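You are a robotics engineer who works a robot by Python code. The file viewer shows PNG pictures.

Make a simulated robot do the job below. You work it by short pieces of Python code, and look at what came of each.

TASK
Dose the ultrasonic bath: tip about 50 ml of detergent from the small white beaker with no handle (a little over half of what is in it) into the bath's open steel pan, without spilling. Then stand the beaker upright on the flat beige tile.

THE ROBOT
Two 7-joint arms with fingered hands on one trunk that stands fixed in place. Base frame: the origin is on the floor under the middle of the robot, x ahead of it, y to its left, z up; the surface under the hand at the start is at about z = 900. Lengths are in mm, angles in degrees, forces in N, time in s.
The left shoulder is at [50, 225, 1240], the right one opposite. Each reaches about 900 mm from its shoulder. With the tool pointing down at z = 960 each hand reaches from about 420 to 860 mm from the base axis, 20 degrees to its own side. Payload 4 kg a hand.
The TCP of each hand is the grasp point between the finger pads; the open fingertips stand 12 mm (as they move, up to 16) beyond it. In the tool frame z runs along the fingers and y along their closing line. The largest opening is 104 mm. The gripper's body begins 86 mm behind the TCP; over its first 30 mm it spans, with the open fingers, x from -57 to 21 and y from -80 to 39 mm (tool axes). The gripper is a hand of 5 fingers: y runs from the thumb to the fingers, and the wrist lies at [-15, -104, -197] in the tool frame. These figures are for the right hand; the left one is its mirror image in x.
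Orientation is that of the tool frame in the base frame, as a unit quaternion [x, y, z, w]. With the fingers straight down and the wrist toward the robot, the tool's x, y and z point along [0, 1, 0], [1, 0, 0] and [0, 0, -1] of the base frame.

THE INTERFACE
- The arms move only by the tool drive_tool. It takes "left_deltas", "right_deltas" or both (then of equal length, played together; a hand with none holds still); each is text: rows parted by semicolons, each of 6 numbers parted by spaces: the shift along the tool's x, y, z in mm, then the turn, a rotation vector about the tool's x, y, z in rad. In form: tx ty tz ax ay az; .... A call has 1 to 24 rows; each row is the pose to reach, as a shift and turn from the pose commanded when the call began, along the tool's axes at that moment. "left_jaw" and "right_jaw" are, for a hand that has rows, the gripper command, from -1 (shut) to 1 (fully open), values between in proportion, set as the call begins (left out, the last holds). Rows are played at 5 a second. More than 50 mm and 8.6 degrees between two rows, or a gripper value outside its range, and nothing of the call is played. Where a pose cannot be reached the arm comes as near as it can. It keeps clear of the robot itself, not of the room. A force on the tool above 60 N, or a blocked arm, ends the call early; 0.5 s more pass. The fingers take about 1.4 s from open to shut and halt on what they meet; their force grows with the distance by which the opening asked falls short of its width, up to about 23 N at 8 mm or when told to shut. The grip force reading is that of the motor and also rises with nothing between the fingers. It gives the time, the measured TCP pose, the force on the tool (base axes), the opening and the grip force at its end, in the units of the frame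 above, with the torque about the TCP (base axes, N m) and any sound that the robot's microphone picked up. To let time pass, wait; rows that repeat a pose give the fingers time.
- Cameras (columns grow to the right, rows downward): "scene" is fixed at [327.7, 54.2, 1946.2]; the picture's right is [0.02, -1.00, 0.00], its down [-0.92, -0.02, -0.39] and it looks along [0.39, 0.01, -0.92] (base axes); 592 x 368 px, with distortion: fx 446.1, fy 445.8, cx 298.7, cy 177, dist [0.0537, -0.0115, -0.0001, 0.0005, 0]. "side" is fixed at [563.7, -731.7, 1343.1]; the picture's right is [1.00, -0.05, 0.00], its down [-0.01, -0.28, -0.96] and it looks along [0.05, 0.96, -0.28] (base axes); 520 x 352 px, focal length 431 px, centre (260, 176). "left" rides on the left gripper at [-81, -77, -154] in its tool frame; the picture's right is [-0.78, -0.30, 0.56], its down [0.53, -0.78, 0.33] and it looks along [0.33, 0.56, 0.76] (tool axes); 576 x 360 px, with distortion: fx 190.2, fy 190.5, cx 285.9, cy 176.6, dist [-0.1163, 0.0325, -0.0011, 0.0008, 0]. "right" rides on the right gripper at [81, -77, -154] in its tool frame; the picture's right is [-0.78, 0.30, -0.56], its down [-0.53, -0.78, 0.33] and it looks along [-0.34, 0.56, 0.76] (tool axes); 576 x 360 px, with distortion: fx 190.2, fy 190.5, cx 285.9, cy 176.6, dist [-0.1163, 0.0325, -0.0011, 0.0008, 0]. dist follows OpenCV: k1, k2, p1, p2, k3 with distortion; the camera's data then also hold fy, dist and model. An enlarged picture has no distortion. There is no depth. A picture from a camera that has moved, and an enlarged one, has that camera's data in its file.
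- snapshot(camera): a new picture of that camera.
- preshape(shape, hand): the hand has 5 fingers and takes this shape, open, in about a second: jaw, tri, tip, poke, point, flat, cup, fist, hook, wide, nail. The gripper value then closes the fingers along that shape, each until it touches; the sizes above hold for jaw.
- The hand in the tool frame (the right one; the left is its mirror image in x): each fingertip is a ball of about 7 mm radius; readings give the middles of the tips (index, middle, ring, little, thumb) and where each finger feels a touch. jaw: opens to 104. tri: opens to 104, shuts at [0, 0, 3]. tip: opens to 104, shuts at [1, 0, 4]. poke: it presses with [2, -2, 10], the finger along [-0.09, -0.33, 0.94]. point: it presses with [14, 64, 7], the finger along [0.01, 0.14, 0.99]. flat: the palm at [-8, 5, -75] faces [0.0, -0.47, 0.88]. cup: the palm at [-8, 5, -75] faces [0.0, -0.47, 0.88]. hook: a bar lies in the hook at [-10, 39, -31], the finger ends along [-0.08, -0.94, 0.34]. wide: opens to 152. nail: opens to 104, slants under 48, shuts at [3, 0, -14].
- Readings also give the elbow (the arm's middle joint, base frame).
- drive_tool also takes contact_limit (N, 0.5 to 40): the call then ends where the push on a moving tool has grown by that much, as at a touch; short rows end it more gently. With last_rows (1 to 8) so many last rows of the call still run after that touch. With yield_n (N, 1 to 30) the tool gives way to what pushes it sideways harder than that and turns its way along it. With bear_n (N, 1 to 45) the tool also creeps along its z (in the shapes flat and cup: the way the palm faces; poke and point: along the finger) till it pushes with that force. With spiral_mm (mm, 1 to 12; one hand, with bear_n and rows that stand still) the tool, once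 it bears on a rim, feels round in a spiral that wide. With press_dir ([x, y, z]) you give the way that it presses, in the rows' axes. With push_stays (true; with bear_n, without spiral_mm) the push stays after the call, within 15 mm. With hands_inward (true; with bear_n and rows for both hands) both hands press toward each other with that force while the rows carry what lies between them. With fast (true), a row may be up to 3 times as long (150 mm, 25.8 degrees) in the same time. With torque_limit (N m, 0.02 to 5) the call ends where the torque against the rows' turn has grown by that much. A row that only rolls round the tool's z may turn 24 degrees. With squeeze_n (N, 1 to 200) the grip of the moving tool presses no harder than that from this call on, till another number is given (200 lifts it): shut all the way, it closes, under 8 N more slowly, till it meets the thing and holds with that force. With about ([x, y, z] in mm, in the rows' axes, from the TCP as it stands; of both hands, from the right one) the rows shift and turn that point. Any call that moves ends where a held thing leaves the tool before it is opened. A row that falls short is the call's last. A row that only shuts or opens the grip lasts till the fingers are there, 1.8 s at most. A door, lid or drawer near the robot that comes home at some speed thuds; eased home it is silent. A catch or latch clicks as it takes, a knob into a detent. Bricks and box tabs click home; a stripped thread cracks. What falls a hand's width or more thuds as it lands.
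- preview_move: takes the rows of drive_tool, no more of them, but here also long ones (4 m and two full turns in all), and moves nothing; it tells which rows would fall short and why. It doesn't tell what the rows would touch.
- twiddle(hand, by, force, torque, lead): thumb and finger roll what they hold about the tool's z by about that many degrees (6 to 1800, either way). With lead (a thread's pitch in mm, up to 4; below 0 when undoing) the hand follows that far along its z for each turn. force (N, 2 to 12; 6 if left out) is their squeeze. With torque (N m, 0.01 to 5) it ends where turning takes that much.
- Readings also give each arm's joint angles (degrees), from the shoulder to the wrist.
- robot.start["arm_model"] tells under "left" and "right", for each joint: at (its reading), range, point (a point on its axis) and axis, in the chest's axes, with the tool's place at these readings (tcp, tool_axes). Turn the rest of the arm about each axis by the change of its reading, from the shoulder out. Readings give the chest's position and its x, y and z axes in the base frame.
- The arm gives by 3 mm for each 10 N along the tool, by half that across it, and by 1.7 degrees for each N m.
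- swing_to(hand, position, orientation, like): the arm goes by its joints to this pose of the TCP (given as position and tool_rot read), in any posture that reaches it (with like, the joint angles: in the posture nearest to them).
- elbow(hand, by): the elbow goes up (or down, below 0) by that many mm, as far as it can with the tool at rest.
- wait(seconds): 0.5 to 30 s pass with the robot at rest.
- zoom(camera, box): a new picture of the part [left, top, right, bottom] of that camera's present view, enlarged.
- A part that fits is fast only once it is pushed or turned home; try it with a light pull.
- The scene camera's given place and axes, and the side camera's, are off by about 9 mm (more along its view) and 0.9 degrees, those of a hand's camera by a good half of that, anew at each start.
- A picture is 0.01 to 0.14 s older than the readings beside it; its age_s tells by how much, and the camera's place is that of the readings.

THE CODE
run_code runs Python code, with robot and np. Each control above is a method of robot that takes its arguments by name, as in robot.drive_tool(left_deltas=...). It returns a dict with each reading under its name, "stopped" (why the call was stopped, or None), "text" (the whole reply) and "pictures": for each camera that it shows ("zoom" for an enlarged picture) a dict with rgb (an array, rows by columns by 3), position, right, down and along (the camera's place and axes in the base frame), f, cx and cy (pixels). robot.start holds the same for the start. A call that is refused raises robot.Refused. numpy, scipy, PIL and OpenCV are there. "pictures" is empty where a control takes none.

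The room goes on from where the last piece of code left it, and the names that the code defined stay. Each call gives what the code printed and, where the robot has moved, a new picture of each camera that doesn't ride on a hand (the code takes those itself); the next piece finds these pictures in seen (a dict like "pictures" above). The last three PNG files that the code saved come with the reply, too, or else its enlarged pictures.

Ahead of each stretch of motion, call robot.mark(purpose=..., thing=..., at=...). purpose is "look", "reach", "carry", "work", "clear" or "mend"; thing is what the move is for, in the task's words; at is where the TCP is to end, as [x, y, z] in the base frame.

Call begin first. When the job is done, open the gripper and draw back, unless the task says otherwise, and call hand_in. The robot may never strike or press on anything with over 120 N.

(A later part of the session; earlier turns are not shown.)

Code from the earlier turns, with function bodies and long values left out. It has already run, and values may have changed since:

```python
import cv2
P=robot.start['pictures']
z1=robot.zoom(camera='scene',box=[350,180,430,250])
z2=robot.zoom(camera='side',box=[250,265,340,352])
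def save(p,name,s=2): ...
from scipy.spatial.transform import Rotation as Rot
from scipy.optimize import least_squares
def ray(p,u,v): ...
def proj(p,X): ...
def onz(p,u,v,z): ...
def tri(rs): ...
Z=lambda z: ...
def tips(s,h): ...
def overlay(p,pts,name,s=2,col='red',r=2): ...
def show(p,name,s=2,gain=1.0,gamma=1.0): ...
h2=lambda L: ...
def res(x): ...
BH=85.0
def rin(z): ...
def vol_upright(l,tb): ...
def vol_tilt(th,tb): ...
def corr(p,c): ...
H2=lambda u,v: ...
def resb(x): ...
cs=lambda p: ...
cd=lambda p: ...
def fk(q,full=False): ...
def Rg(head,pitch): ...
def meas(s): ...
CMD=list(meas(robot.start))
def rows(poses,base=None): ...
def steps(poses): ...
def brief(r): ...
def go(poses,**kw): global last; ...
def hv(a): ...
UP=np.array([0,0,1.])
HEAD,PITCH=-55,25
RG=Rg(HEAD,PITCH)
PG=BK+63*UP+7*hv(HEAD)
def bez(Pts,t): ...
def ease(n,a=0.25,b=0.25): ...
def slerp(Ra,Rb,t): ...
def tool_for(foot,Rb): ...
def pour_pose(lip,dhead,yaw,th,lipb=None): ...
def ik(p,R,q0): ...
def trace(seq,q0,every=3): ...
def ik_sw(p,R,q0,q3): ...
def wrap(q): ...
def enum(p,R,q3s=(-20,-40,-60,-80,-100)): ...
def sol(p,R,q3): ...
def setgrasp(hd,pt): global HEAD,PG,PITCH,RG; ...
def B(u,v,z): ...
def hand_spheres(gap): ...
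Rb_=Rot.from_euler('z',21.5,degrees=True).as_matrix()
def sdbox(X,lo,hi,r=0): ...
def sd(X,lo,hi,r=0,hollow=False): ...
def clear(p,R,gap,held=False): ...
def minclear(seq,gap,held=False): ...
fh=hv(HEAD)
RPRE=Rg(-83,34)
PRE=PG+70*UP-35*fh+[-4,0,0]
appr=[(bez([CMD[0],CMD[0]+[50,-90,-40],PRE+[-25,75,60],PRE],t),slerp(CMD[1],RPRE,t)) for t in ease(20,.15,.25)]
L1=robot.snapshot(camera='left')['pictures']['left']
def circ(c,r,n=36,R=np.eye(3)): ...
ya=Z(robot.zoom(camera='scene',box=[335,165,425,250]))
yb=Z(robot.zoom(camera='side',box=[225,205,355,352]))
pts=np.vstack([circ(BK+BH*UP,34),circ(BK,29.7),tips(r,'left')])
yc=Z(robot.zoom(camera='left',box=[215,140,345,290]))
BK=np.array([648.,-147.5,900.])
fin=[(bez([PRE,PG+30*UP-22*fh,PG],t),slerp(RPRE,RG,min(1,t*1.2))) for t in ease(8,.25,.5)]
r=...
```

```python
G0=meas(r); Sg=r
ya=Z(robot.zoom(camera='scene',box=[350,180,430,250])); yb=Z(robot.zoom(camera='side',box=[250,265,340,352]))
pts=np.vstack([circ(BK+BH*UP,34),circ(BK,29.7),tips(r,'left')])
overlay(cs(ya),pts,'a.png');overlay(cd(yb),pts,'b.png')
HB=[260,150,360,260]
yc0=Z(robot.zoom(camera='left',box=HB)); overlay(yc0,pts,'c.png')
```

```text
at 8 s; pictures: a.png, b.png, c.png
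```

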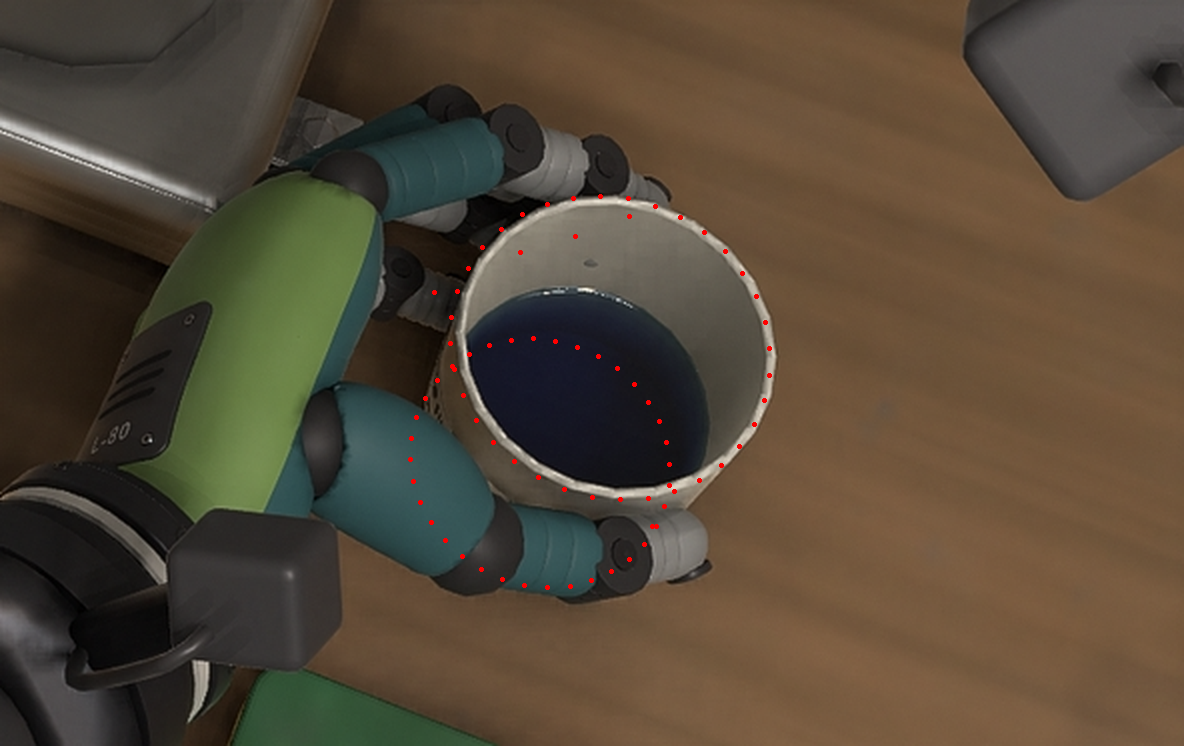

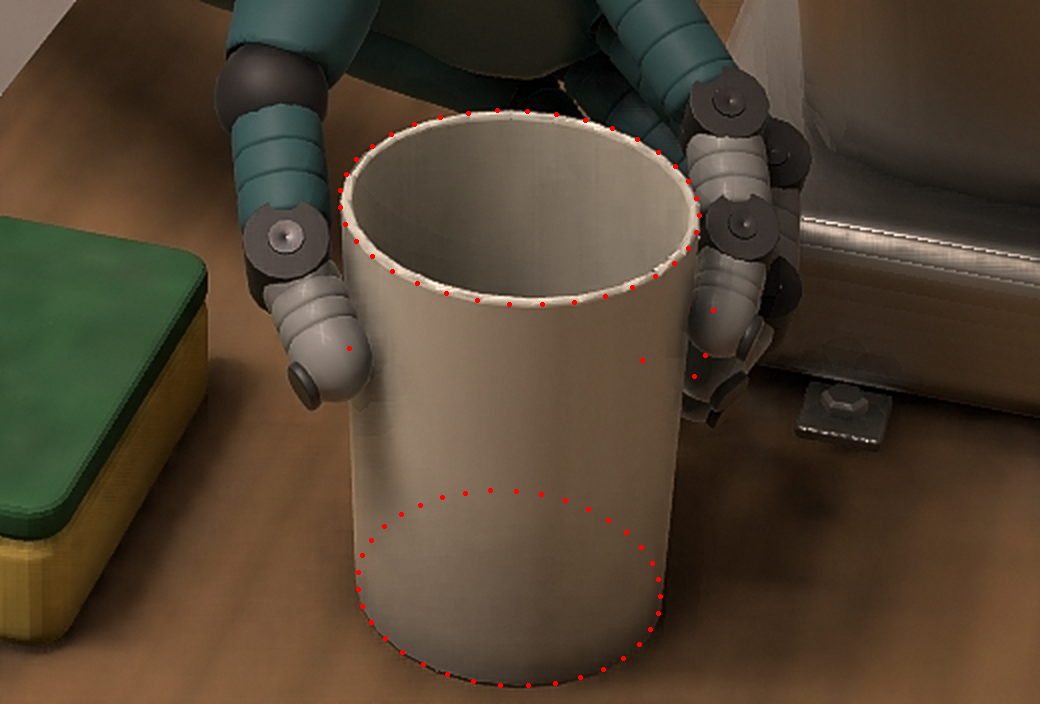

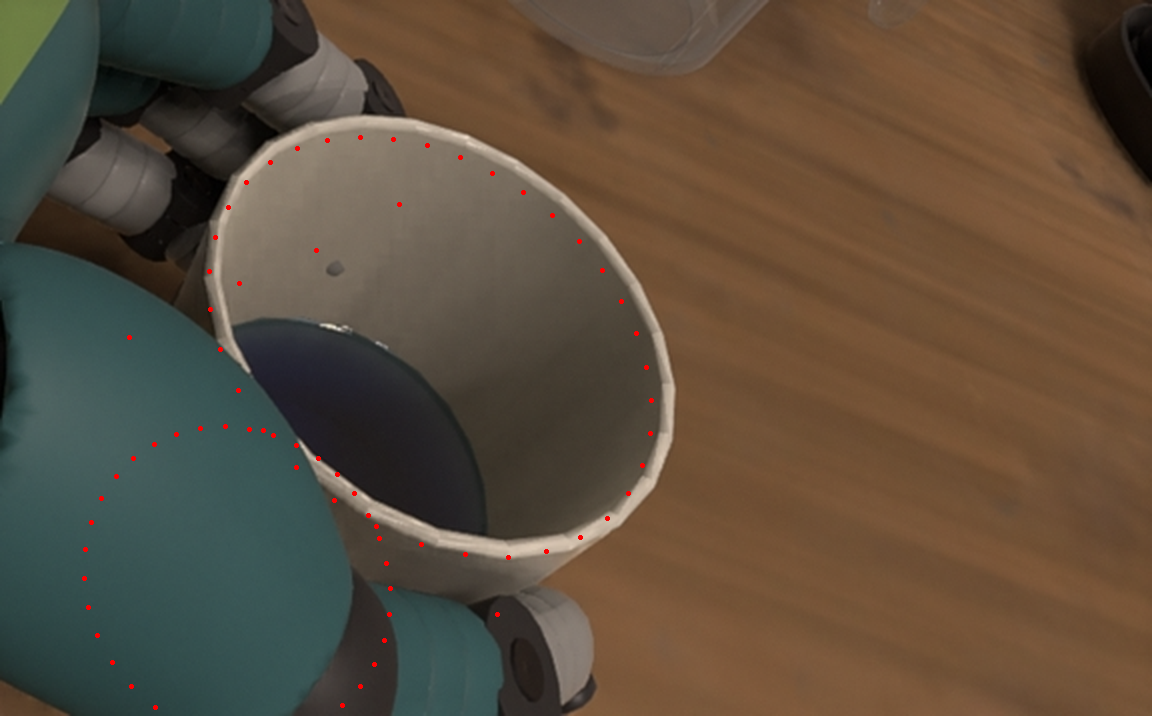

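```python
BK=np.array([647.5,-148.5,900.]); PG,RG=G0[0].copy(),G0[1].copy()
BETA=30
def pp(lip,psi,th): return pour_pose(lip,psi-BETA,psi-HEAD,th)
def Rz(a): return Rot.from_euler('z',a,degrees=True).as_matrix()
# carry: foot path, upright
F1=B(752,335,1042); PSI0=-68
carry=[tool_for(bez([BK,BK+[-8,-4,125],BK+[5,25,185],F1+[-45,-55,12],F1],t),Rz((PSI0-HEAD)*np.clip((t-.3)/.7,0,1))) for t in ease(18,.25,.3)]
print(steps(carry).max(0)); print(minclear(carry,60,True))
q=trace(carry,Sg['left_joint angles'])
lip0=F1+34*hv(PSI0-BETA)+BH*UP; print(lip0@Rb_.T)
def pourpath(th):
    psi=np.interp(th,[0,55,80],[PSI0,-85,-85])
    l0=lip0@Rb_.T
    lip=B(np.interp(th,[0,55],[l0[0],758]),np.interp(th,[0,55],[l0[1],290]),np.interp(th,[0,15,30,45,57,65,72,80],[l0[2],1117,1100,1079,1061,1053,1048,1045]))
    return pp(lip,psi,th)
seq=[pourpath(t) for t in np.arange(0,80,5)]
print([round(min(clear(p,R,60,True).values())) for p,R in seq]); print(minclear(seq,60,True))
q2=trace(seq,q,1)
print(robot.preview_move(left_deltas=rows(carry[2::3]+seq))['text'])
```

```text
[31.4   1.85]
{'pan': (31, 8), 'base': (21, 0), 'sponge': (44, 0), 'lid': (90, 17), 'box': (109, 17), 'table': (4, 0), 'rhand': (39, 7)}
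0 [  56.   13.  -71.   77. -152.   27.  -77.] tcp [ 650. -154.  968.] elb [ 340.  288. 1053.] wr [ 530.   17. 1048.]
3 [  61.   15.  -70.   82. -148.   33.  -77.] tcp [ 649. -152. 1024.] elb [ 353.  298. 1078.] wr [ 529.   19. 1104.]
6 [  68.   18.  -69.   84. -140.   37.  -79.] tcp [ 668. -128. 1091.] elb [ 366.  314. 1118.] wr [ 544.   40. 1172.]
9 [  71.   20.  -68.   79. -136.   37.  -81.] tcp [ 717.  -78. 1118.] elb [ 370.  328. 1140.] wr [ 577.   77. 1198.]
12 [  74.   21.  -68.   67. -128.   32.  -89.] tcp [ 783.  -14. 1115.] elb [ 373.  331. 1154.] wr [ 629.  127. 1195.]
15 [  75.   20.  -68.   58. -123.   29.  -95.] tcp [ 821.   25. 1107.] elb [ 376.  326. 1159.] wr [ 658.  156. 1187.]
17 [  75.   20.  -68.   57. -122.   29.  -96.] tcp [ 827.   32. 1105.] elb [ 376.  325. 1160.] wr [ 662.  161. 1186.]
[ 759.94  301.94 1127.  ]
[38, 35, 34, 34, 34, 34, 34, 32, 31, 30, 28, 26, 25, 24, 24, 24]
{'pan': (24, 14), 'base': (84, 11), 'sponge': (208, 15), 'lid': (78, 11), 'box': (101, 12), 'table': (119, 11), 'rhand': (81, 9)}
0 [  75.   20.  -68.   57. -122.   29.  -96.] tcp [ 827.   32. 1105.] elb [ 376.  325. 1160.] wr [ 662.  161. 1186.]
1 [  77.   19.  -69.   56. -121.   30. -101.] tcp [ 827.   33. 1105.] elb [ 379.  323. 1168.] wr [ 665.  158. 1194.]
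2 [  78.   19.  -71.   55. -120.   31. -105.] tcp [ 828.   33. 1104.] elb [ 382.  319. 1176.] wr [ 667.  155. 1202.]
3 [  79.   18.  -72.   54. -120.   33. -109.] tcp [ 828.   33. 1104.] elb [ 384.  316. 1184.] wr [ 669.  150. 1209.]
4 [  81.   17.  -74.   53. -120.   34. -113.] tcp [ 829.   32. 1101.] elb [ 386.  312. 1189.] wr [ 671.  145. 1213.]
5 [  82.   17.  -75.   52. -120.   34. -116.] tcp [ 829.   32. 1099.] elb [ 388.  307. 1195.] wr [ 672.  139. 1216.]
6 [  82.   16.  -77.   52. -121.   35. -119.] tcp [ 830.   31. 1097.] elb [ 389.  303. 1199.] wr [ 672.  133. 1218.]
7 [  83.   15.  -79.   51. -123.   35. -121.] tcp [ 830.   30. 1093.] elb [ 391.  299. 1203.] wr [ 672.  125. 1218.]
8 [  84.   15.  -80.   51. -124.   35. -123.] tcp [ 831.   28. 1089.] elb [ 392.  295. 1206.] wr [ 671.  118. 1218.]
9 [  84.   14.  -82.   51. -126.   35. -125.] tcp [ 831.   26. 1085.] elb [ 393.  291. 1209.] wr [ 669.  110. 1216.]
10 [  85.   14.  -84.   52. -129.   35. -126.] tcp [ 831.   24. 1081.] elb [ 394.  288. 1210.] wr [ 667.  101. 1213.]
11 [  85.   13.  -85.   52. -132.   35. -127.] tcp [ 831.   22. 1077.] elb [ 394.  284. 1211.] wr [ 664.   93. 1208.]
12 [  85.   12.  -87.   53. -137.   37. -125.] tcp [ 830.   21. 1074.] elb [ 395.  281. 1212.] wr [ 659.   82. 1204.]
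13 [  85.   12.  -88.   54. -142.   38. -124.] tcp [ 829.   19. 1072.] elb [ 396.  277. 1213.] wr [ 653.   70. 1200.]
14 [  86.   11.  -90.   55. -147.   40. -123.] tcp [ 829.   18. 1071.] elb [ 396.  272. 1214.] wr [ 648.   58. 1196.]
15 [  86.   10.  -91.   55. -151.   42. -122.] tcp [ 828.   16. 1071.] elb [ 397.  267. 1216.] wr [ 643.   47. 1192.]
every row is in reach
left fingertips at the last pose, as now bent (base frame): [[859.0, 3.0, 1083.0], [863.0, 19.0, 1086.0], [864.0, 34.0, 1093.0], [857.0, 50.0, 1104.0], [800.0, 26.0, 1051.0]]
at 8 s; pictures: scene, side
```

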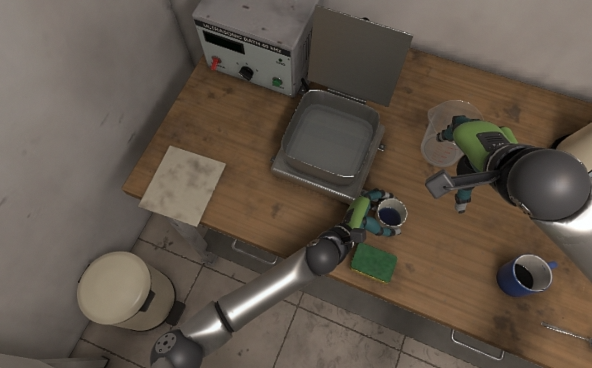

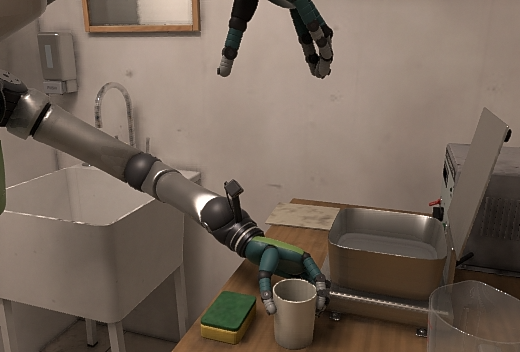

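```python
robot.mark(purpose='carry',thing='small white beaker, to the bath pan',at=[float(v) for v in carry[-1][0]])
r=go(carry); brief(r)
def bpose(s):
    p,R=meas(s); Rb=R@RG.T; return p-Rb@(PG-BK),Rb
def tilt(Rb): return np.degrees(np.arccos(Rb[2,2])),np.degrees(np.arctan2(Rb[1,2],Rb[0,2]))
def bpts(s):
    F,Rb=bpose(s); return np.vstack([circ(F+BH*Rb[:,2],34,36,Rb),circ(F,29.7,36,Rb)])
def zbox(cam,X,half):
    u,v=proj(P[cam],X)[0]; return Z(robot.zoom(camera=cam,box=[int(u-half),int(v-half),int(u+half),int(v+half)]))
def look(s,half=(36,42)):
    F,Rb=bpose(s); print('foot',F,'tilt',tilt(Rb))
    a=cs(zbox('scene',F+50*Rb[:,2],half[0])); b=cd(zbox('side',F+42*Rb[:,2],half[1])); c=Z(robot.zoom(camera='left',box=HB))
    overlay(a,bpts(s),'a.png',r=1.5);overlay(b,bpts(s),'b.png',r=1.5);overlay(c,bpts(s),'c.png',r=1.5)
    return a,b,c
V1=look(r); S1=r
```

```text
stopped None
clock 12.1
left_position [826.7, 33.9, 1105.8]
left_tool_rot [0.478, 0.713, -0.287, 0.426]
left_force [0.5, 0.2, -0.8]
left_torque [0.01, 0.0, 0.01]
left_finger_gap 53.2
left_gripper_force 16.4
left_fingertips [[-6.6, 33.5, 3.3], [11.7, 34.9, 3.9], [28.2, 34.9, 0.2], [43.5, 29.6, -12.4], [0.1, -34.9, 3.6]]
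left_joint angles [75.2, 19.7, -68.4, 56.3, -122.1, 28.3, -95.7]
left_elbow [376.2, 325.1, 1158.9]
left_touch [[-5.4, 28.6, 3.4], [11.0, 29.9, 3.2], [26.6, 30.9, 2.0], None, [0.4, -32.2, -6.3]]
foot [ 822.6    37.94 1042.4 ] tilt (np.float64(0.03230492824027941), np.float64(63.2784197438449))
at 12 s; pictures: scene, side, a.png, b.png, c.png
```

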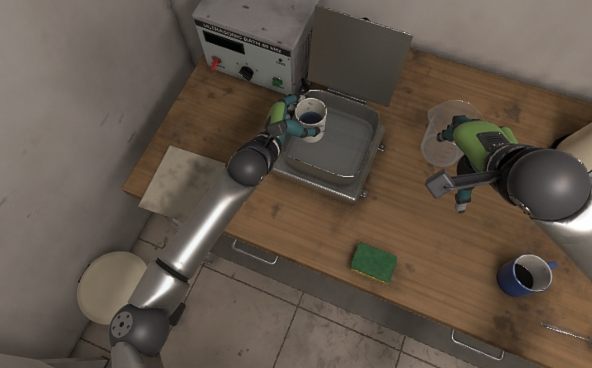

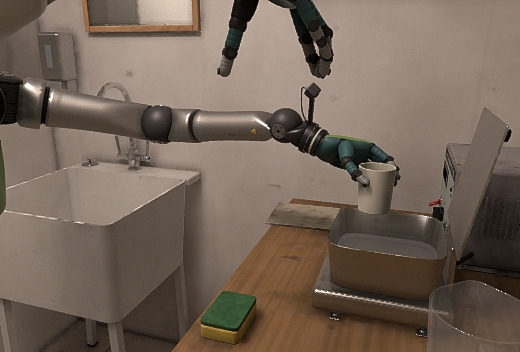

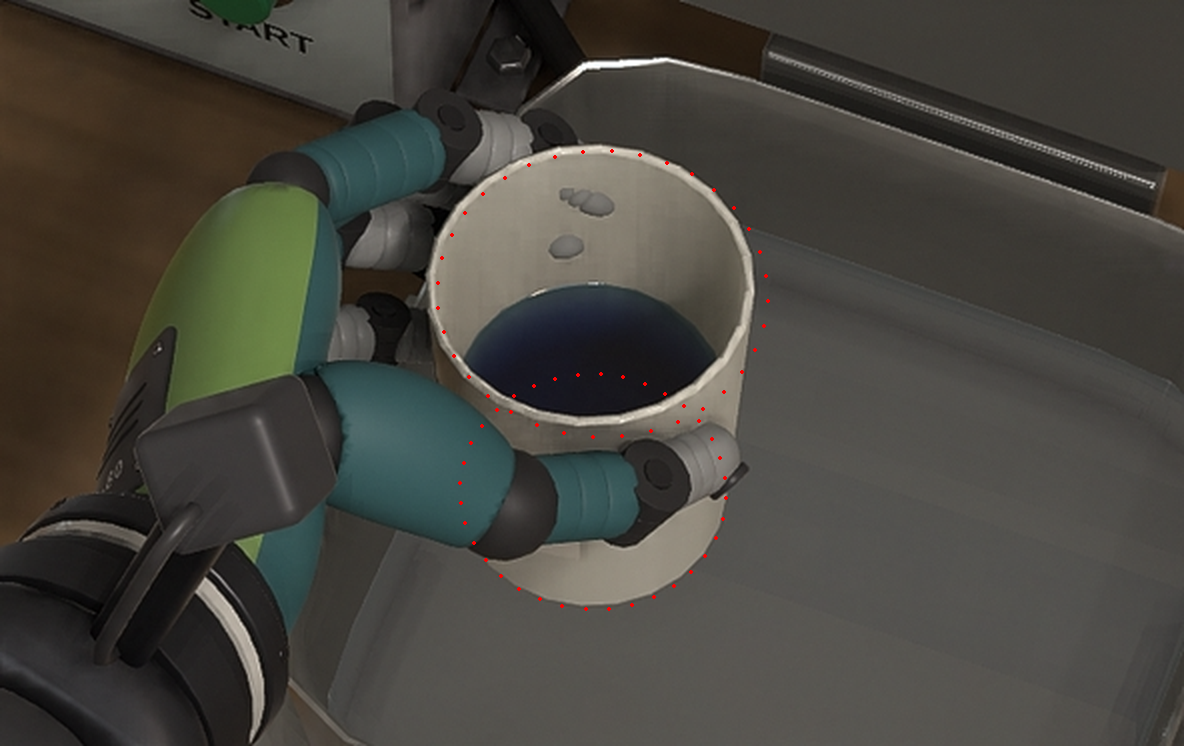

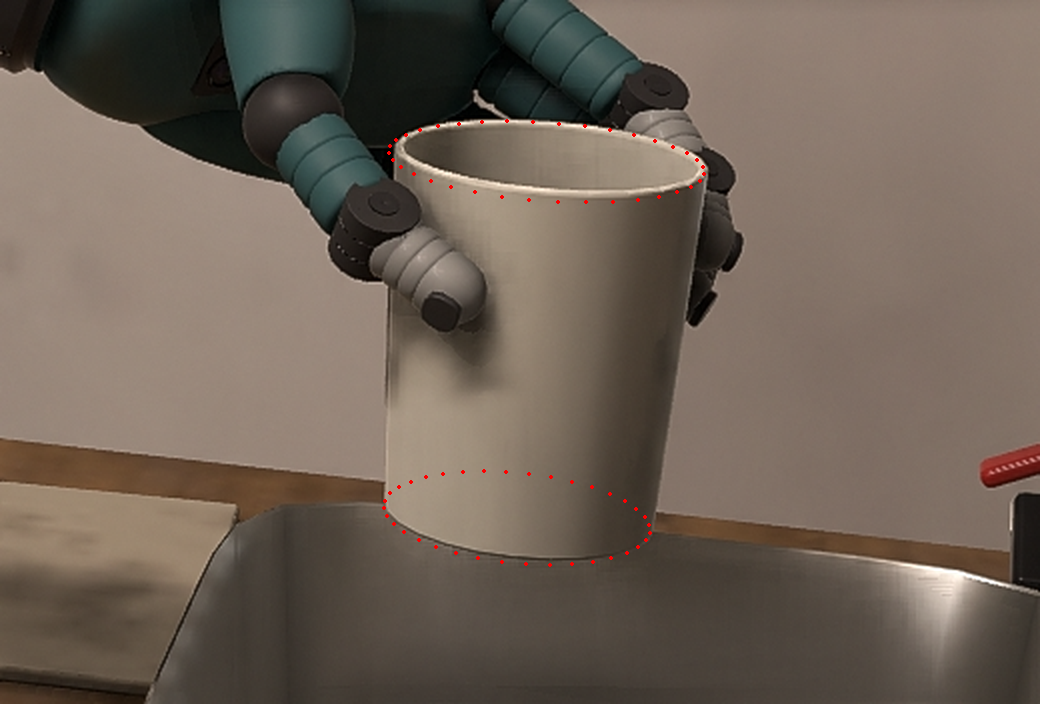

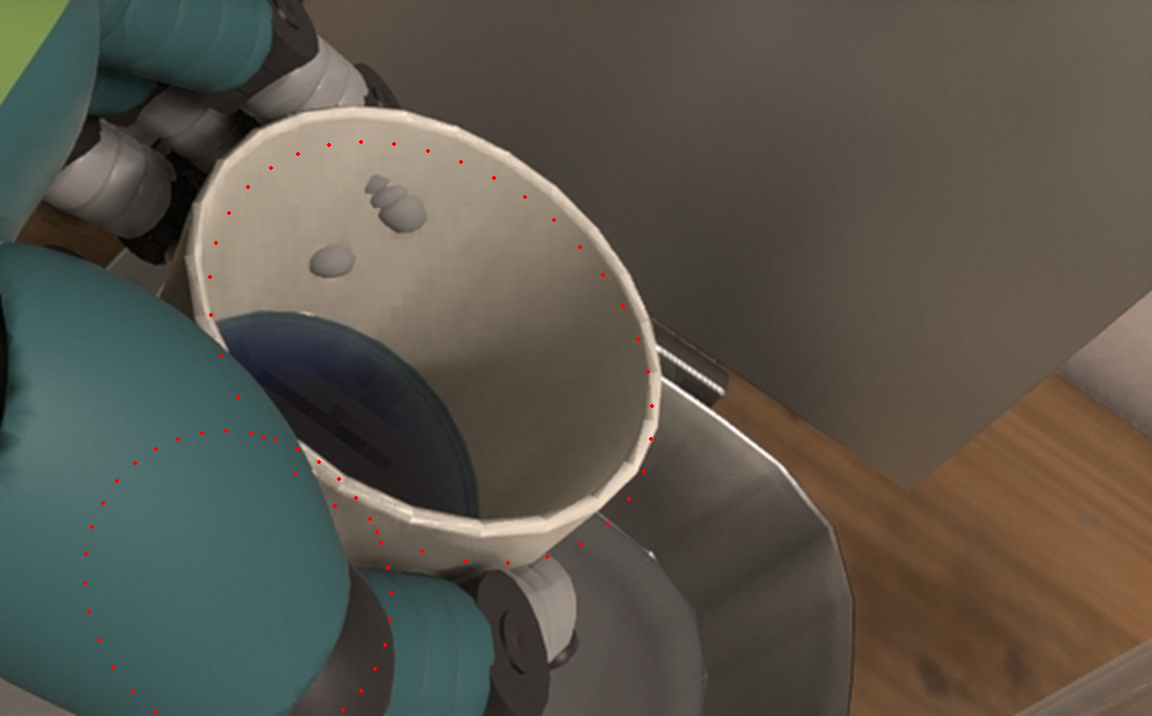

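```python
from scipy.ndimage import map_coordinates, gaussian_filter
def gray(p): return gaussian_filter(p['rgb'].astype(float).mean(2),0.6)
def axisR(ax):
    ax=ax/np.linalg.norm(ax); v=np.cross(UP,ax); s=np.linalg.norm(v)
    return Rot.from_rotvec(v/s*np.arctan2(s,ax[2])).as_matrix() if s>1e-9 else np.eye(3)
def samples(p,F,Rb,kinds):
    ax=Rb[:,2]; out=[]
    a=np.linspace(0,2*np.pi,60,endpoint=False)
    cam=(p['position']-F)@Rb
    if 'rim' in kinds:
        for t in a: out.append(('ridge',np.array([32.8*np.cos(t),32.8*np.sin(t),BH-0.6]),np.array([-np.sin(t),np.cos(t),0])))
    if 'foot' in kinds:
        for t in a:
            X=np.array([29.7*np.cos(t),29.7*np.sin(t),0]); n=np.array([np.cos(t),np.sin(t),-4.3/BH])
            if n@(cam-X)>0.15*np.hypot(*cam[:2]): out.append(('edge',X,np.array([-np.sin(t),np.cos(t),0])))
    if 'sides' in kinds:
        t=np.linspace(0,2*np.pi,3601); g=np.cos(t)*cam[0]+np.sin(t)*cam[1]-29.7-4.3/BH*cam[2]
        for i in np.where(g[:-1]*g[1:]<0)[0]:
            for z in np.linspace(4,80,20):
                rr=29.7+4.3*z/BH; out.append(('edge',np.array([rr*np.cos(t[i]),rr*np.sin(t[i]),z]),np.array([.05*np.cos(t[i]),.05*np.sin(t[i]),1])))
    return out
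def find(p,G,F,Rb,kinds,w):
    M=[]
    for k,X,T in samples(p,F,Rb,kinds):
        u=proj(p,F+Rb@X)[0]; t=proj(p,F+Rb@(X+T))[0]-u; t/=np.linalg.norm(t); n=np.array([-t[1],t[0]])
        mm=p['f']/((F+Rb@X-p['position'])@p['along'])
        s=np.arange(-w*mm,w*mm,.25)
        if not(5<u[0]<G.shape[1]-5 and 5<u[1]<G.shape[0]-5): continue
        def I(o): return np.mean([map_coordinates(G,[(u[1]+n[1]*(s+o)+t[1]*j),(u[0]+n[0]*(s+o)+t[0]*j)],order=1,mode='nearest') for j in(-1.5,0,1.5)],0)
        sc=np.minimum(I(0)-I(1.6*mm),I(0)-I(-1.6*mm)) if k=='ridge' else np.abs(I(1)-I(-1))
        i=np.argmax(sc)
        if sc[i]>6 and 0<i<len(s)-1: M.append((X,u+n*s[i],n,mm))
    return M
def fitb(views,F,Rb,ws=(4,2.5,1.5,1.2),shift=1.0):
    Gs=[gray(p) for p,k in views]; sh=np.zeros((len(views),2))
    for w in ws:
        vs=[dict(p,cx=p['cx']+s[0],cy=p['cy']+s[1]) for (p,k),s in zip(views,sh)]
        Ms=[find(p,G,F,Rb,k,w) for p,(_,k),G in zip(vs,views,Gs)]
        def rs(x):
            R=Rb@Rot.from_rotvec([x[3]/100,x[4]/100,0]).as_matrix(); o=[]
            for i,(p,M) in enumerate(zip(vs,Ms)):
                X=np.array([m[0] for m in M]);U=np.array([m[1] for m in M]);N=np.array([m[2] for m in M]);mm=np.array([m[3] for m in M])
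                d=x[5+2*i:7+2*i]
                o+=list(((proj(p,F+x[:3]+X@R.T)+d-U)*N).sum(1)/mm/.25); o+=list((sh[i]+d)/mm.mean()/shift)
            return np.array(o)
        f=least_squares(rs,np.zeros(5+2*len(views)),loss='cauchy')
        F=F+f.x[:3]; Rb=Rb@Rot.from_rotvec([f.x[3]/100,f.x[4]/100,0]).as_matrix(); sh+=f.x[5:].reshape(-1,2)
    vs=[dict(p,cx=p['cx']+s[0],cy=p['cy']+s[1]) for (p,k),s in zip(views,sh)]
    print('fit foot',F,'tilt',np.array(tilt(Rb)),'n',[len(m) for m in Ms],'med',round(np.median(abs(f.fun))*.25,2),'shift',sh.ravel())
    return F,Rb,vs
def drawb(vs,F,Rb,extra=None):
    for p,nm in zip(vs,'abc'):
        pts=np.vstack([circ(F+(BH-.6)*Rb[:,2],32.8,36,Rb),circ(F,29.7,36,Rb)]+([extra] if extra is not None else [])); overlay(p,pts,nm+'.png',r=1.5)
print('start'); fitb([(cs(Z(z1)),['rim','foot']),(cd(Z(z2)),['rim','foot','sides'])],BK,np.eye(3))
print('grasp'); Fg,Rbg,_=fitb([(cs(ya),['rim']),(cd(yb),['rim','foot','sides'])],BK,np.eye(3))
print('over pan'); F,Rb,vs=fitb([(V1[0],['rim','foot','sides']),(V1[1],['rim','foot','sides'])],*bpose(S1))
drawb(vs,F,Rb)
```

```text
start
fit foot [ 648.6  -152.3   900.93] tilt [ 0.58 86.54] n [82, 123] med 0.11 shift [-6.26 -0.18 -1.79 -4.92]
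grasp
fit foot [ 648.23 -151.75  899.08] tilt [ 0.65 85.55] n [60, 118] med 0.11 shift [-4.01 -1.06 -1.85 -8.54]
over pan
fit foot [ 829.1    36.73 1043.42] tilt [ 1.78 60.07] n [103, 119] med 0.09 shift [ -3.73  12.39 -14.48  -0.63]
at 12 s; pictures: a.png, b.png
```

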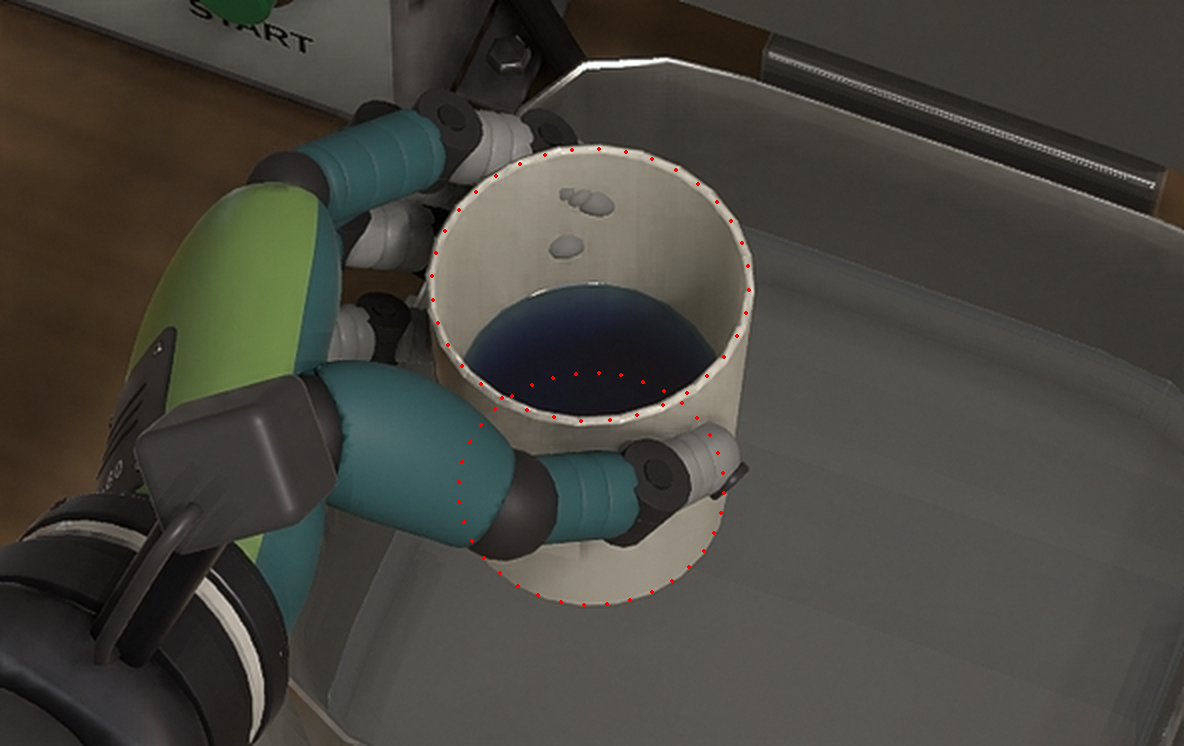

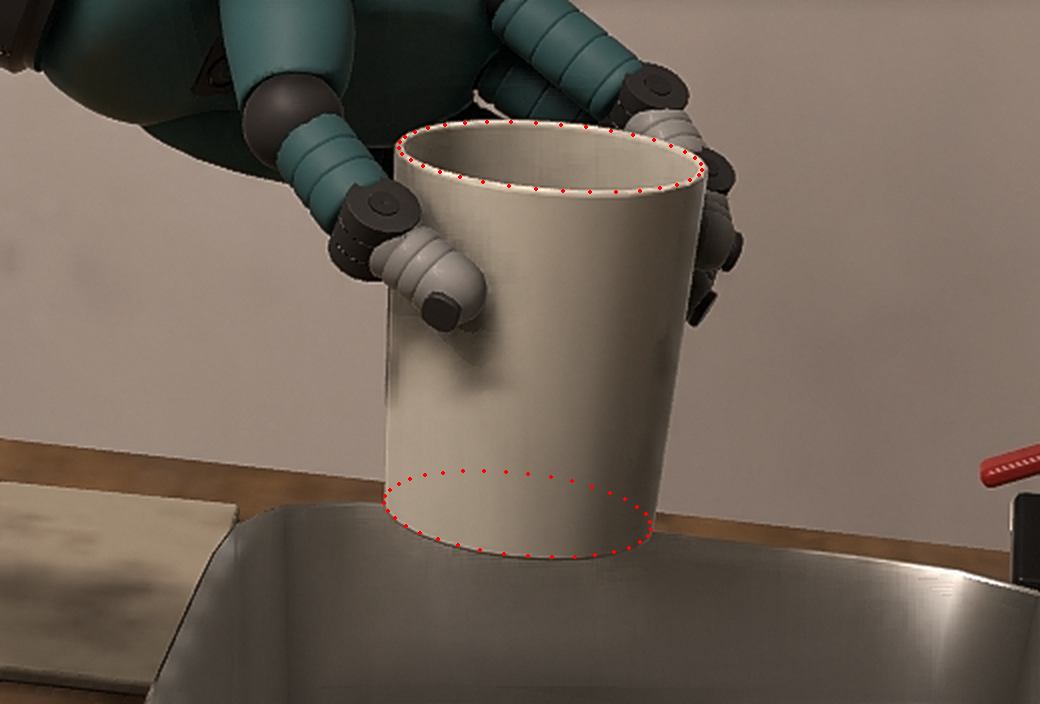

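```python
TB=4.0
def hit_inner(p,u,v,F,Rb,tb=TB):
    o,d=ray(p,u,v); o=(o-F)@Rb; d=d@Rb
    k=4.4/BH; r0=27.4+k*o[2]; rd=k*d[2]
    A=d[0]**2+d[1]**2-rd**2;Bq=2*(o[0]*d[0]+o[1]*d[1]-r0*rd);C=o[0]**2+o[1]**2-r0**2
    D=Bq*Bq-4*A*C
    if D<0: return None
    ts=[t for t in((-Bq+np.sqrt(D))/(2*A),(-Bq-np.sqrt(D))/(2*A)) if 2*A*t+Bq>0]
    t=ts[0]; X=o+t*d
    if X[2]<tb or X[2]>BH: X=o+d*(tb-o[2])/d[2]
    return X
def liquid_edge(p,F,Rb,thr=None,margin=28.5):
    a=p['rgb'].astype(float); m=gaussian_filter(a[...,0],.7)
    poly=proj(p,circ(F+BH*Rb[:,2],margin,60,Rb)); mask=np.zeros(m.shape,np.uint8); cv2.fillPoly(mask,[poly.round().astype(np.int32)],1)
    if thr is None: thr=(np.percentile(m[mask>0],3)+np.percentile(m[mask>0],65))/2
    L=((m<thr)&(mask>0)).astype(np.uint8); n,lab,st,_=cv2.connectedComponentsWithStats(L); L=(lab==1+np.argmax(st[1:,4])).astype(np.uint8)
    c=max(cv2.findContours(L,cv2.RETR_EXTERNAL,cv2.CHAIN_APPROX_NONE)[0],key=len)[:,0]
    er=cv2.erode(mask,np.ones((5,5),np.uint8)); c=c[er[c[:,1],c[:,0]]>0]
    X=[hit_inner(p,u,v,F,Rb) for u,v in c]; return np.array([x for x in X if x is not None])
def level(p,F,Rb,**k):
    X=liquid_edge(p,F,Rb,**k); h=(X@Rb.T)[:,2]/Rb[2,2]; print('level',np.percentile(h,[10,50,90]),'vol',round(vol_upright(np.median(h),TB),1)); return X
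F0,Rb0,v0=fitb([(cs(Z(z1)),['rim','foot']),(cd(Z(z2)),['rim','foot','sides'])],BK,np.eye(3)); level(v0[0],F0,Rb0)
level(vs[0],F,Rb); FIT1=(F,Rb,vs)
robot.mark(purpose='work',thing='tip detergent into the bath pan',at=[float(v) for v in pourpath(71)[0]])
r=go([pourpath(t) for t in 50*ease(14,.25,.3)],left_jaw=-1,squeeze_n=12); brief(r); S2=r
V2=look(r)
```

```text
fit foot [ 648.6  -152.3   900.93] tilt [ 0.58 86.54] n [82, 123] med 0.11 shift [-6.26 -0.18 -1.79 -4.92]
level [32.52 34.83 36.06] vol 78.2
level [36.22 36.93 51.27] vol 83.8
stopped None
clock 15.2
left_position [833.4, 25.1, 1081.9]
left_tool_rot [0.724, 0.647, 0.035, 0.236]
left_force [0.2, 0.0, -1.1]
left_torque [0.01, 0.02, 0.01]
left_finger_gap 53.7
left_gripper_force 12.3
left_fingertips [[-6.6, 33.5, 3.3], [11.4, 33.5, 4.2], [27.5, 36.3, 0.1], [43.5, 29.6, -12.4], [-1.8, -35.9, 3.0]]
left_joint angles [85.2, 13.4, -84.7, 50.9, -128.0, 34.5, -126.6]
left_elbow [393.0, 286.5, 1210.2]
left_touch [[-6.0, 27.9, 3.1], [10.7, 29.3, 2.7], [25.6, 30.7, 1.7], None, [-0.1, -32.8, -5.5]]
foot [ 849.79   73.38 1043.77] tilt (np.float64(49.98376248688062), np.float64(-113.95605936761616))
at 15 s; pictures: scene, side, a.png, b.png, c.png
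```

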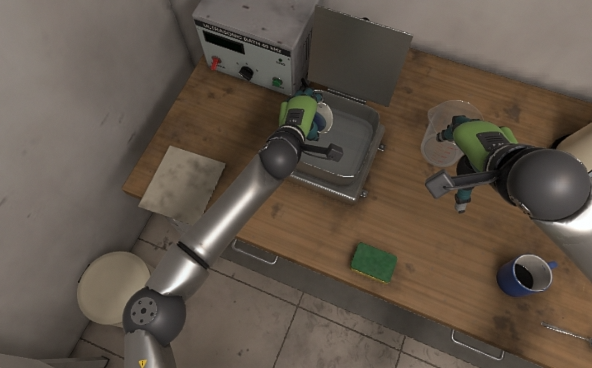

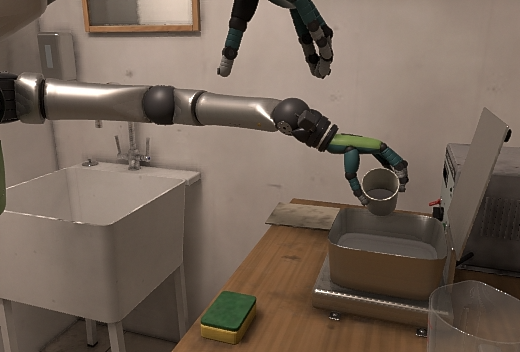

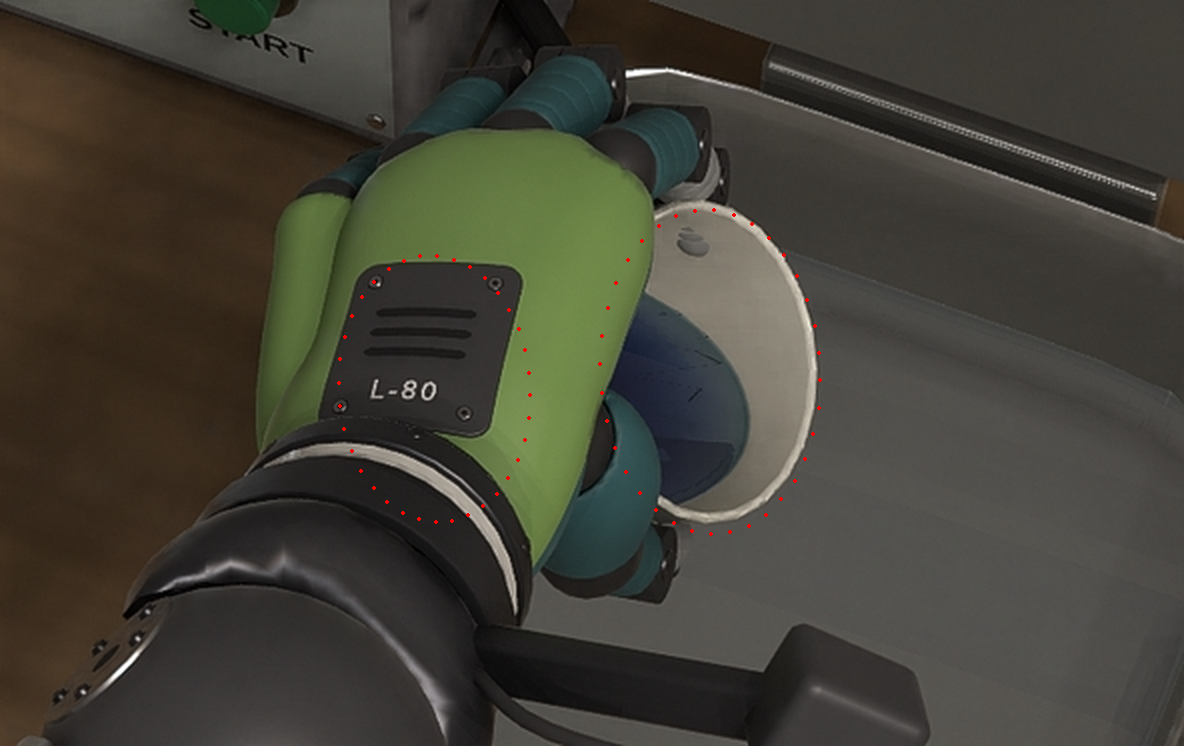

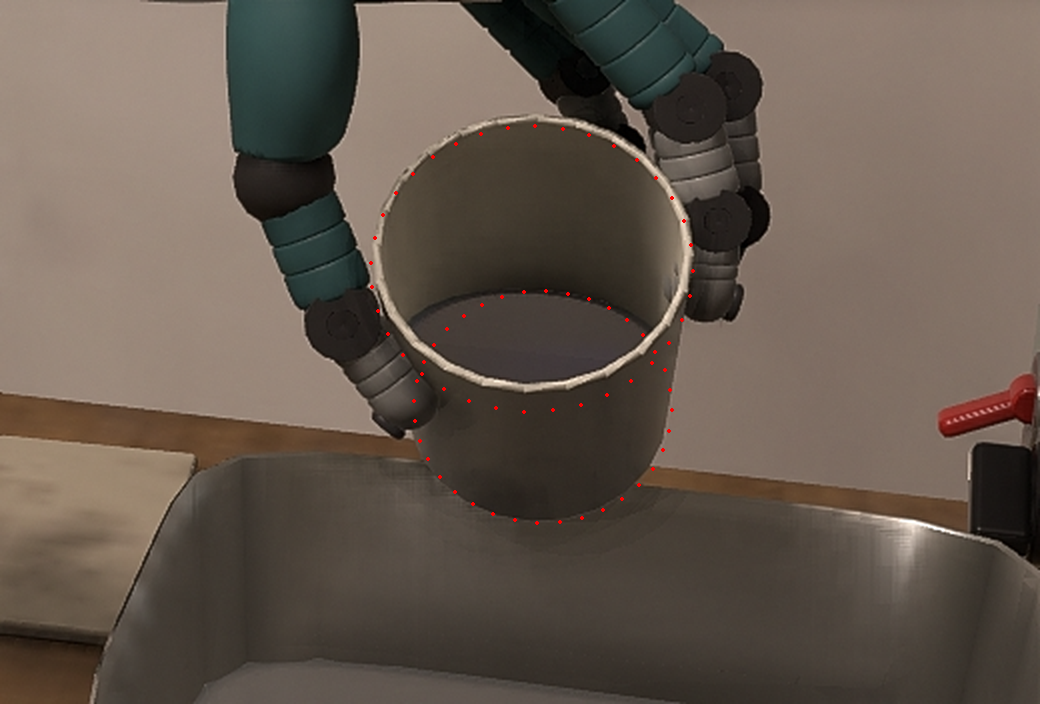

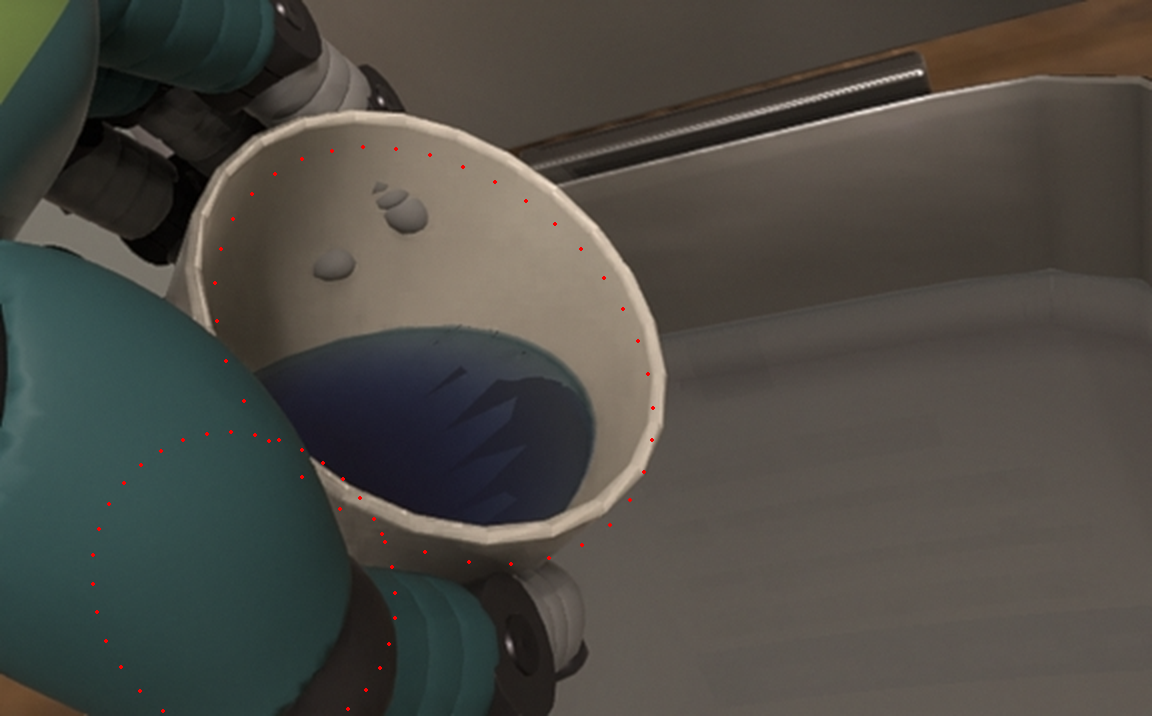

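```python
def vol_plane(Rb,h,tb=TB):
    n=Rb[2]; s=np.hypot(n[0],n[1]); zs=np.linspace(tb,BH,800); r=rin(zs)
    c=np.clip((n[2]*zs-h)/s/r,-1,1); return np.trapezoid(r*r*(np.arccos(c)-c*np.sqrt(1-c*c)),zs)/1000
Fh,Rh=bpose(S2)
F,Rb,vs=fitb([(V2[0],['rim']),(V2[1],['rim','foot','sides'])],Fh+[0,0,1],Rot.from_rotvec(np.cross(UP,hv(-114))*np.radians(-2)).as_matrix()@Rh)
F,Rb,vs=fitb([(V2[0],['rim']),(V2[1],['rim','foot','sides']),(V2[2],['rim'])],F,Rb)
for i in (0,2):
    X=liquid_edge(vs[i],F,Rb,thr=None); h=X@Rb[2]; print(i,np.percentile(h,[10,30,50,70,90]),vol_plane(Rb,np.median(h)))
FIT2=(F,Rb,vs)
def planepts(F,Rb,h,tb=TB):
    n=Rb[2]; o=[]
    for t in np.linspace(0,2*np.pi,60,endpoint=False):
        e=n[0]*np.cos(t)+n[1]*np.sin(t); z=(h-27.4*e)/(n[2]+4.4/BH*e)
        if tb<=z<=BH+1: o.append([rin(z)*np.cos(t),rin(z)*np.sin(t),z])
    s=np.hypot(n[0],n[1]); e=np.array([n[0],n[1],0])/s; w=(h-n[2]*tb)/s
    if abs(w)<rin(tb):
        for k in np.linspace(-1,1,11): o.append(e*w+np.cross(UP,e)*k*np.sqrt(rin(tb)**2-w*w)+tb*UP)
    return F+np.array(o)@Rb.T
from scipy.optimize import brentq
h85=brentq(lambda h:vol_plane(Rb,h)-84.8,0,60); print(h85)
drawb(vs,F,Rb,planepts(F,Rb,h85))
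```

```text
fit foot [ 848.91   72.99 1043.13] tilt [  47.04 -113.44] n [40, 104] med 0.09 shift [ 1.09 -0.84 -0.98 -2.16]
fit foot [ 839.53   71.4  1047.76] tilt [  47.31 -112.69] n [40, 106, 54] med 0.15 shift [ -4.5  -13.89  16.37   5.37   0.5  -19.17]
0 [10.39 23.92 24.22 24.33 24.47] 82.9440455859156
2 [22.46 22.95 23.8  32.19 59.89] 81.30270321429676
24.680504241505254
at 15 s; pictures: a.png, b.png, c.png
```

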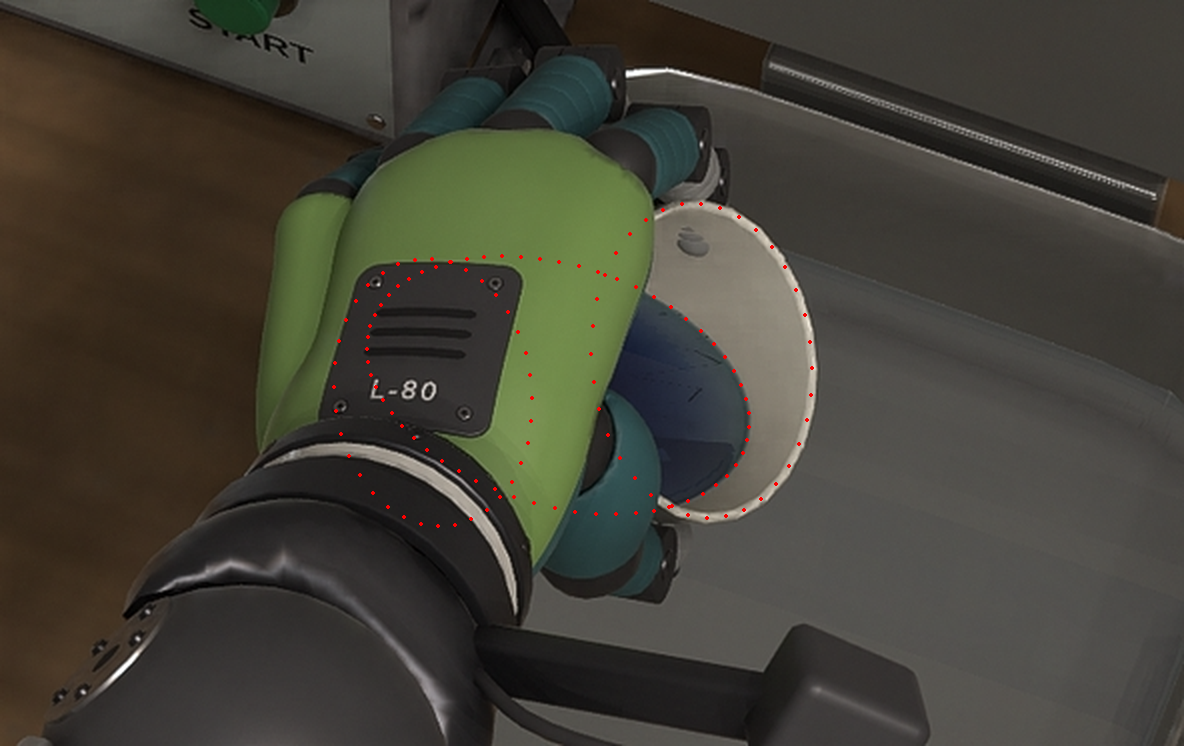

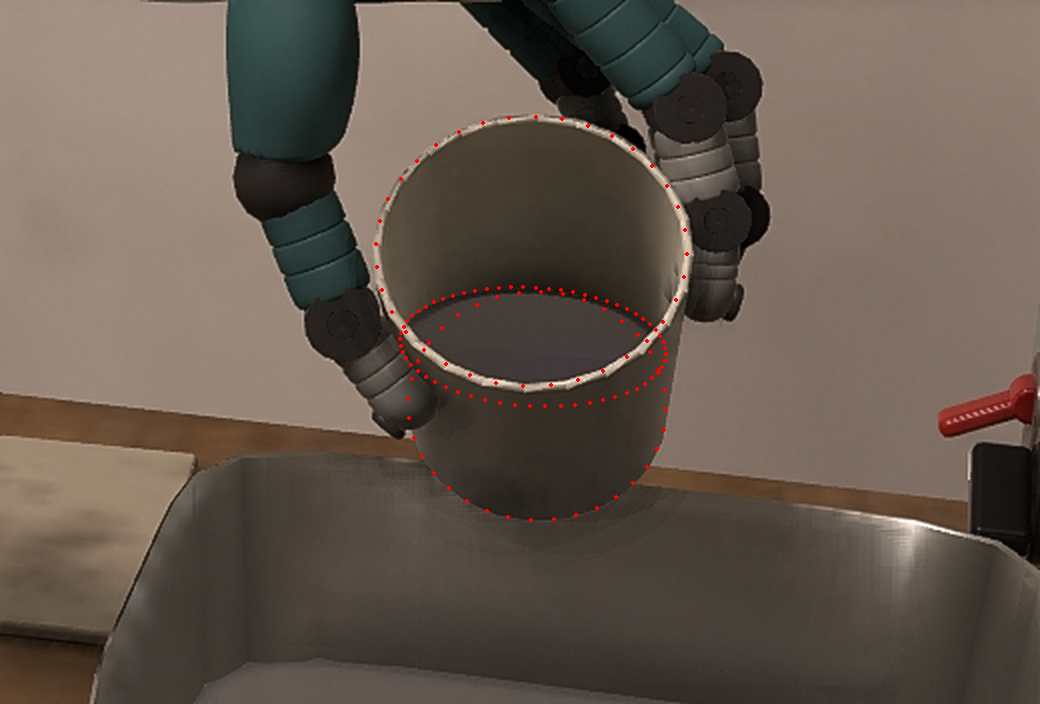

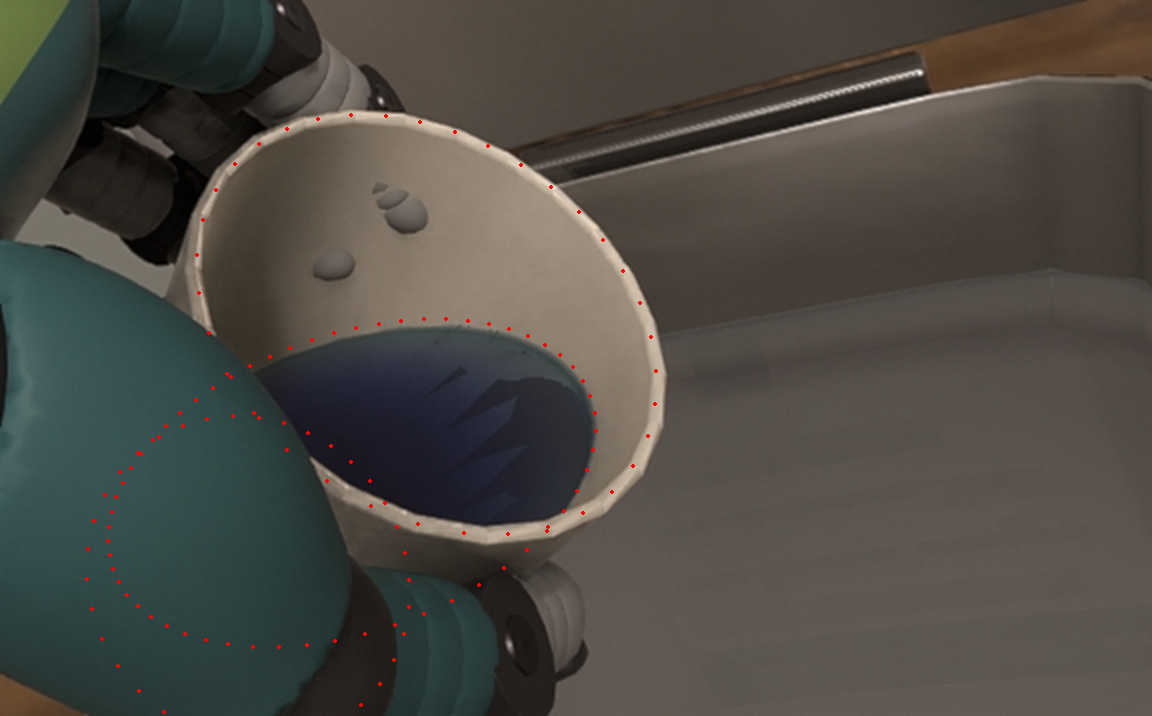

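```python
ths=np.r_[51.5,54,56.3,58,np.linspace(59,70.7,19),71]
r=go([pourpath(t) for t in ths]); brief(r); S3=r
V3=look(r)
```

```text
stopped None
clock 20.3
left_position [829.9, 16.3, 1070.1]
left_tool_rot [0.756, 0.606, 0.191, 0.157]
left_force [-0.6, -1.0, -0.2]
left_torque [-0.04, 0.04, 0.01]
left_finger_gap 53.7
left_gripper_force 11.9
left_fingertips [[-6.6, 33.5, 3.3], [10.9, 36.1, 3.8], [27.5, 36.3, 0.1], [43.5, 29.6, -12.4], [-1.8, -35.9, 3.0]]
left_joint angles [86.6, 10.5, -91.8, 54.2, -146.4, 39.9, -122.0]
left_elbow [394.0, 269.1, 1217.5]
left_touch [[-5.9, 29.0, 2.9], [10.7, 30.5, 2.6], [26.2, 30.9, 2.4], None, [-0.3, -33.2, -6.4]]
foot [ 851.43   73.61 1052.64] tilt (np.float64(70.87507371335828), np.float64(-114.88493053635631))
at 21 s; pictures: scene, side, a.png, b.png, c.png
```

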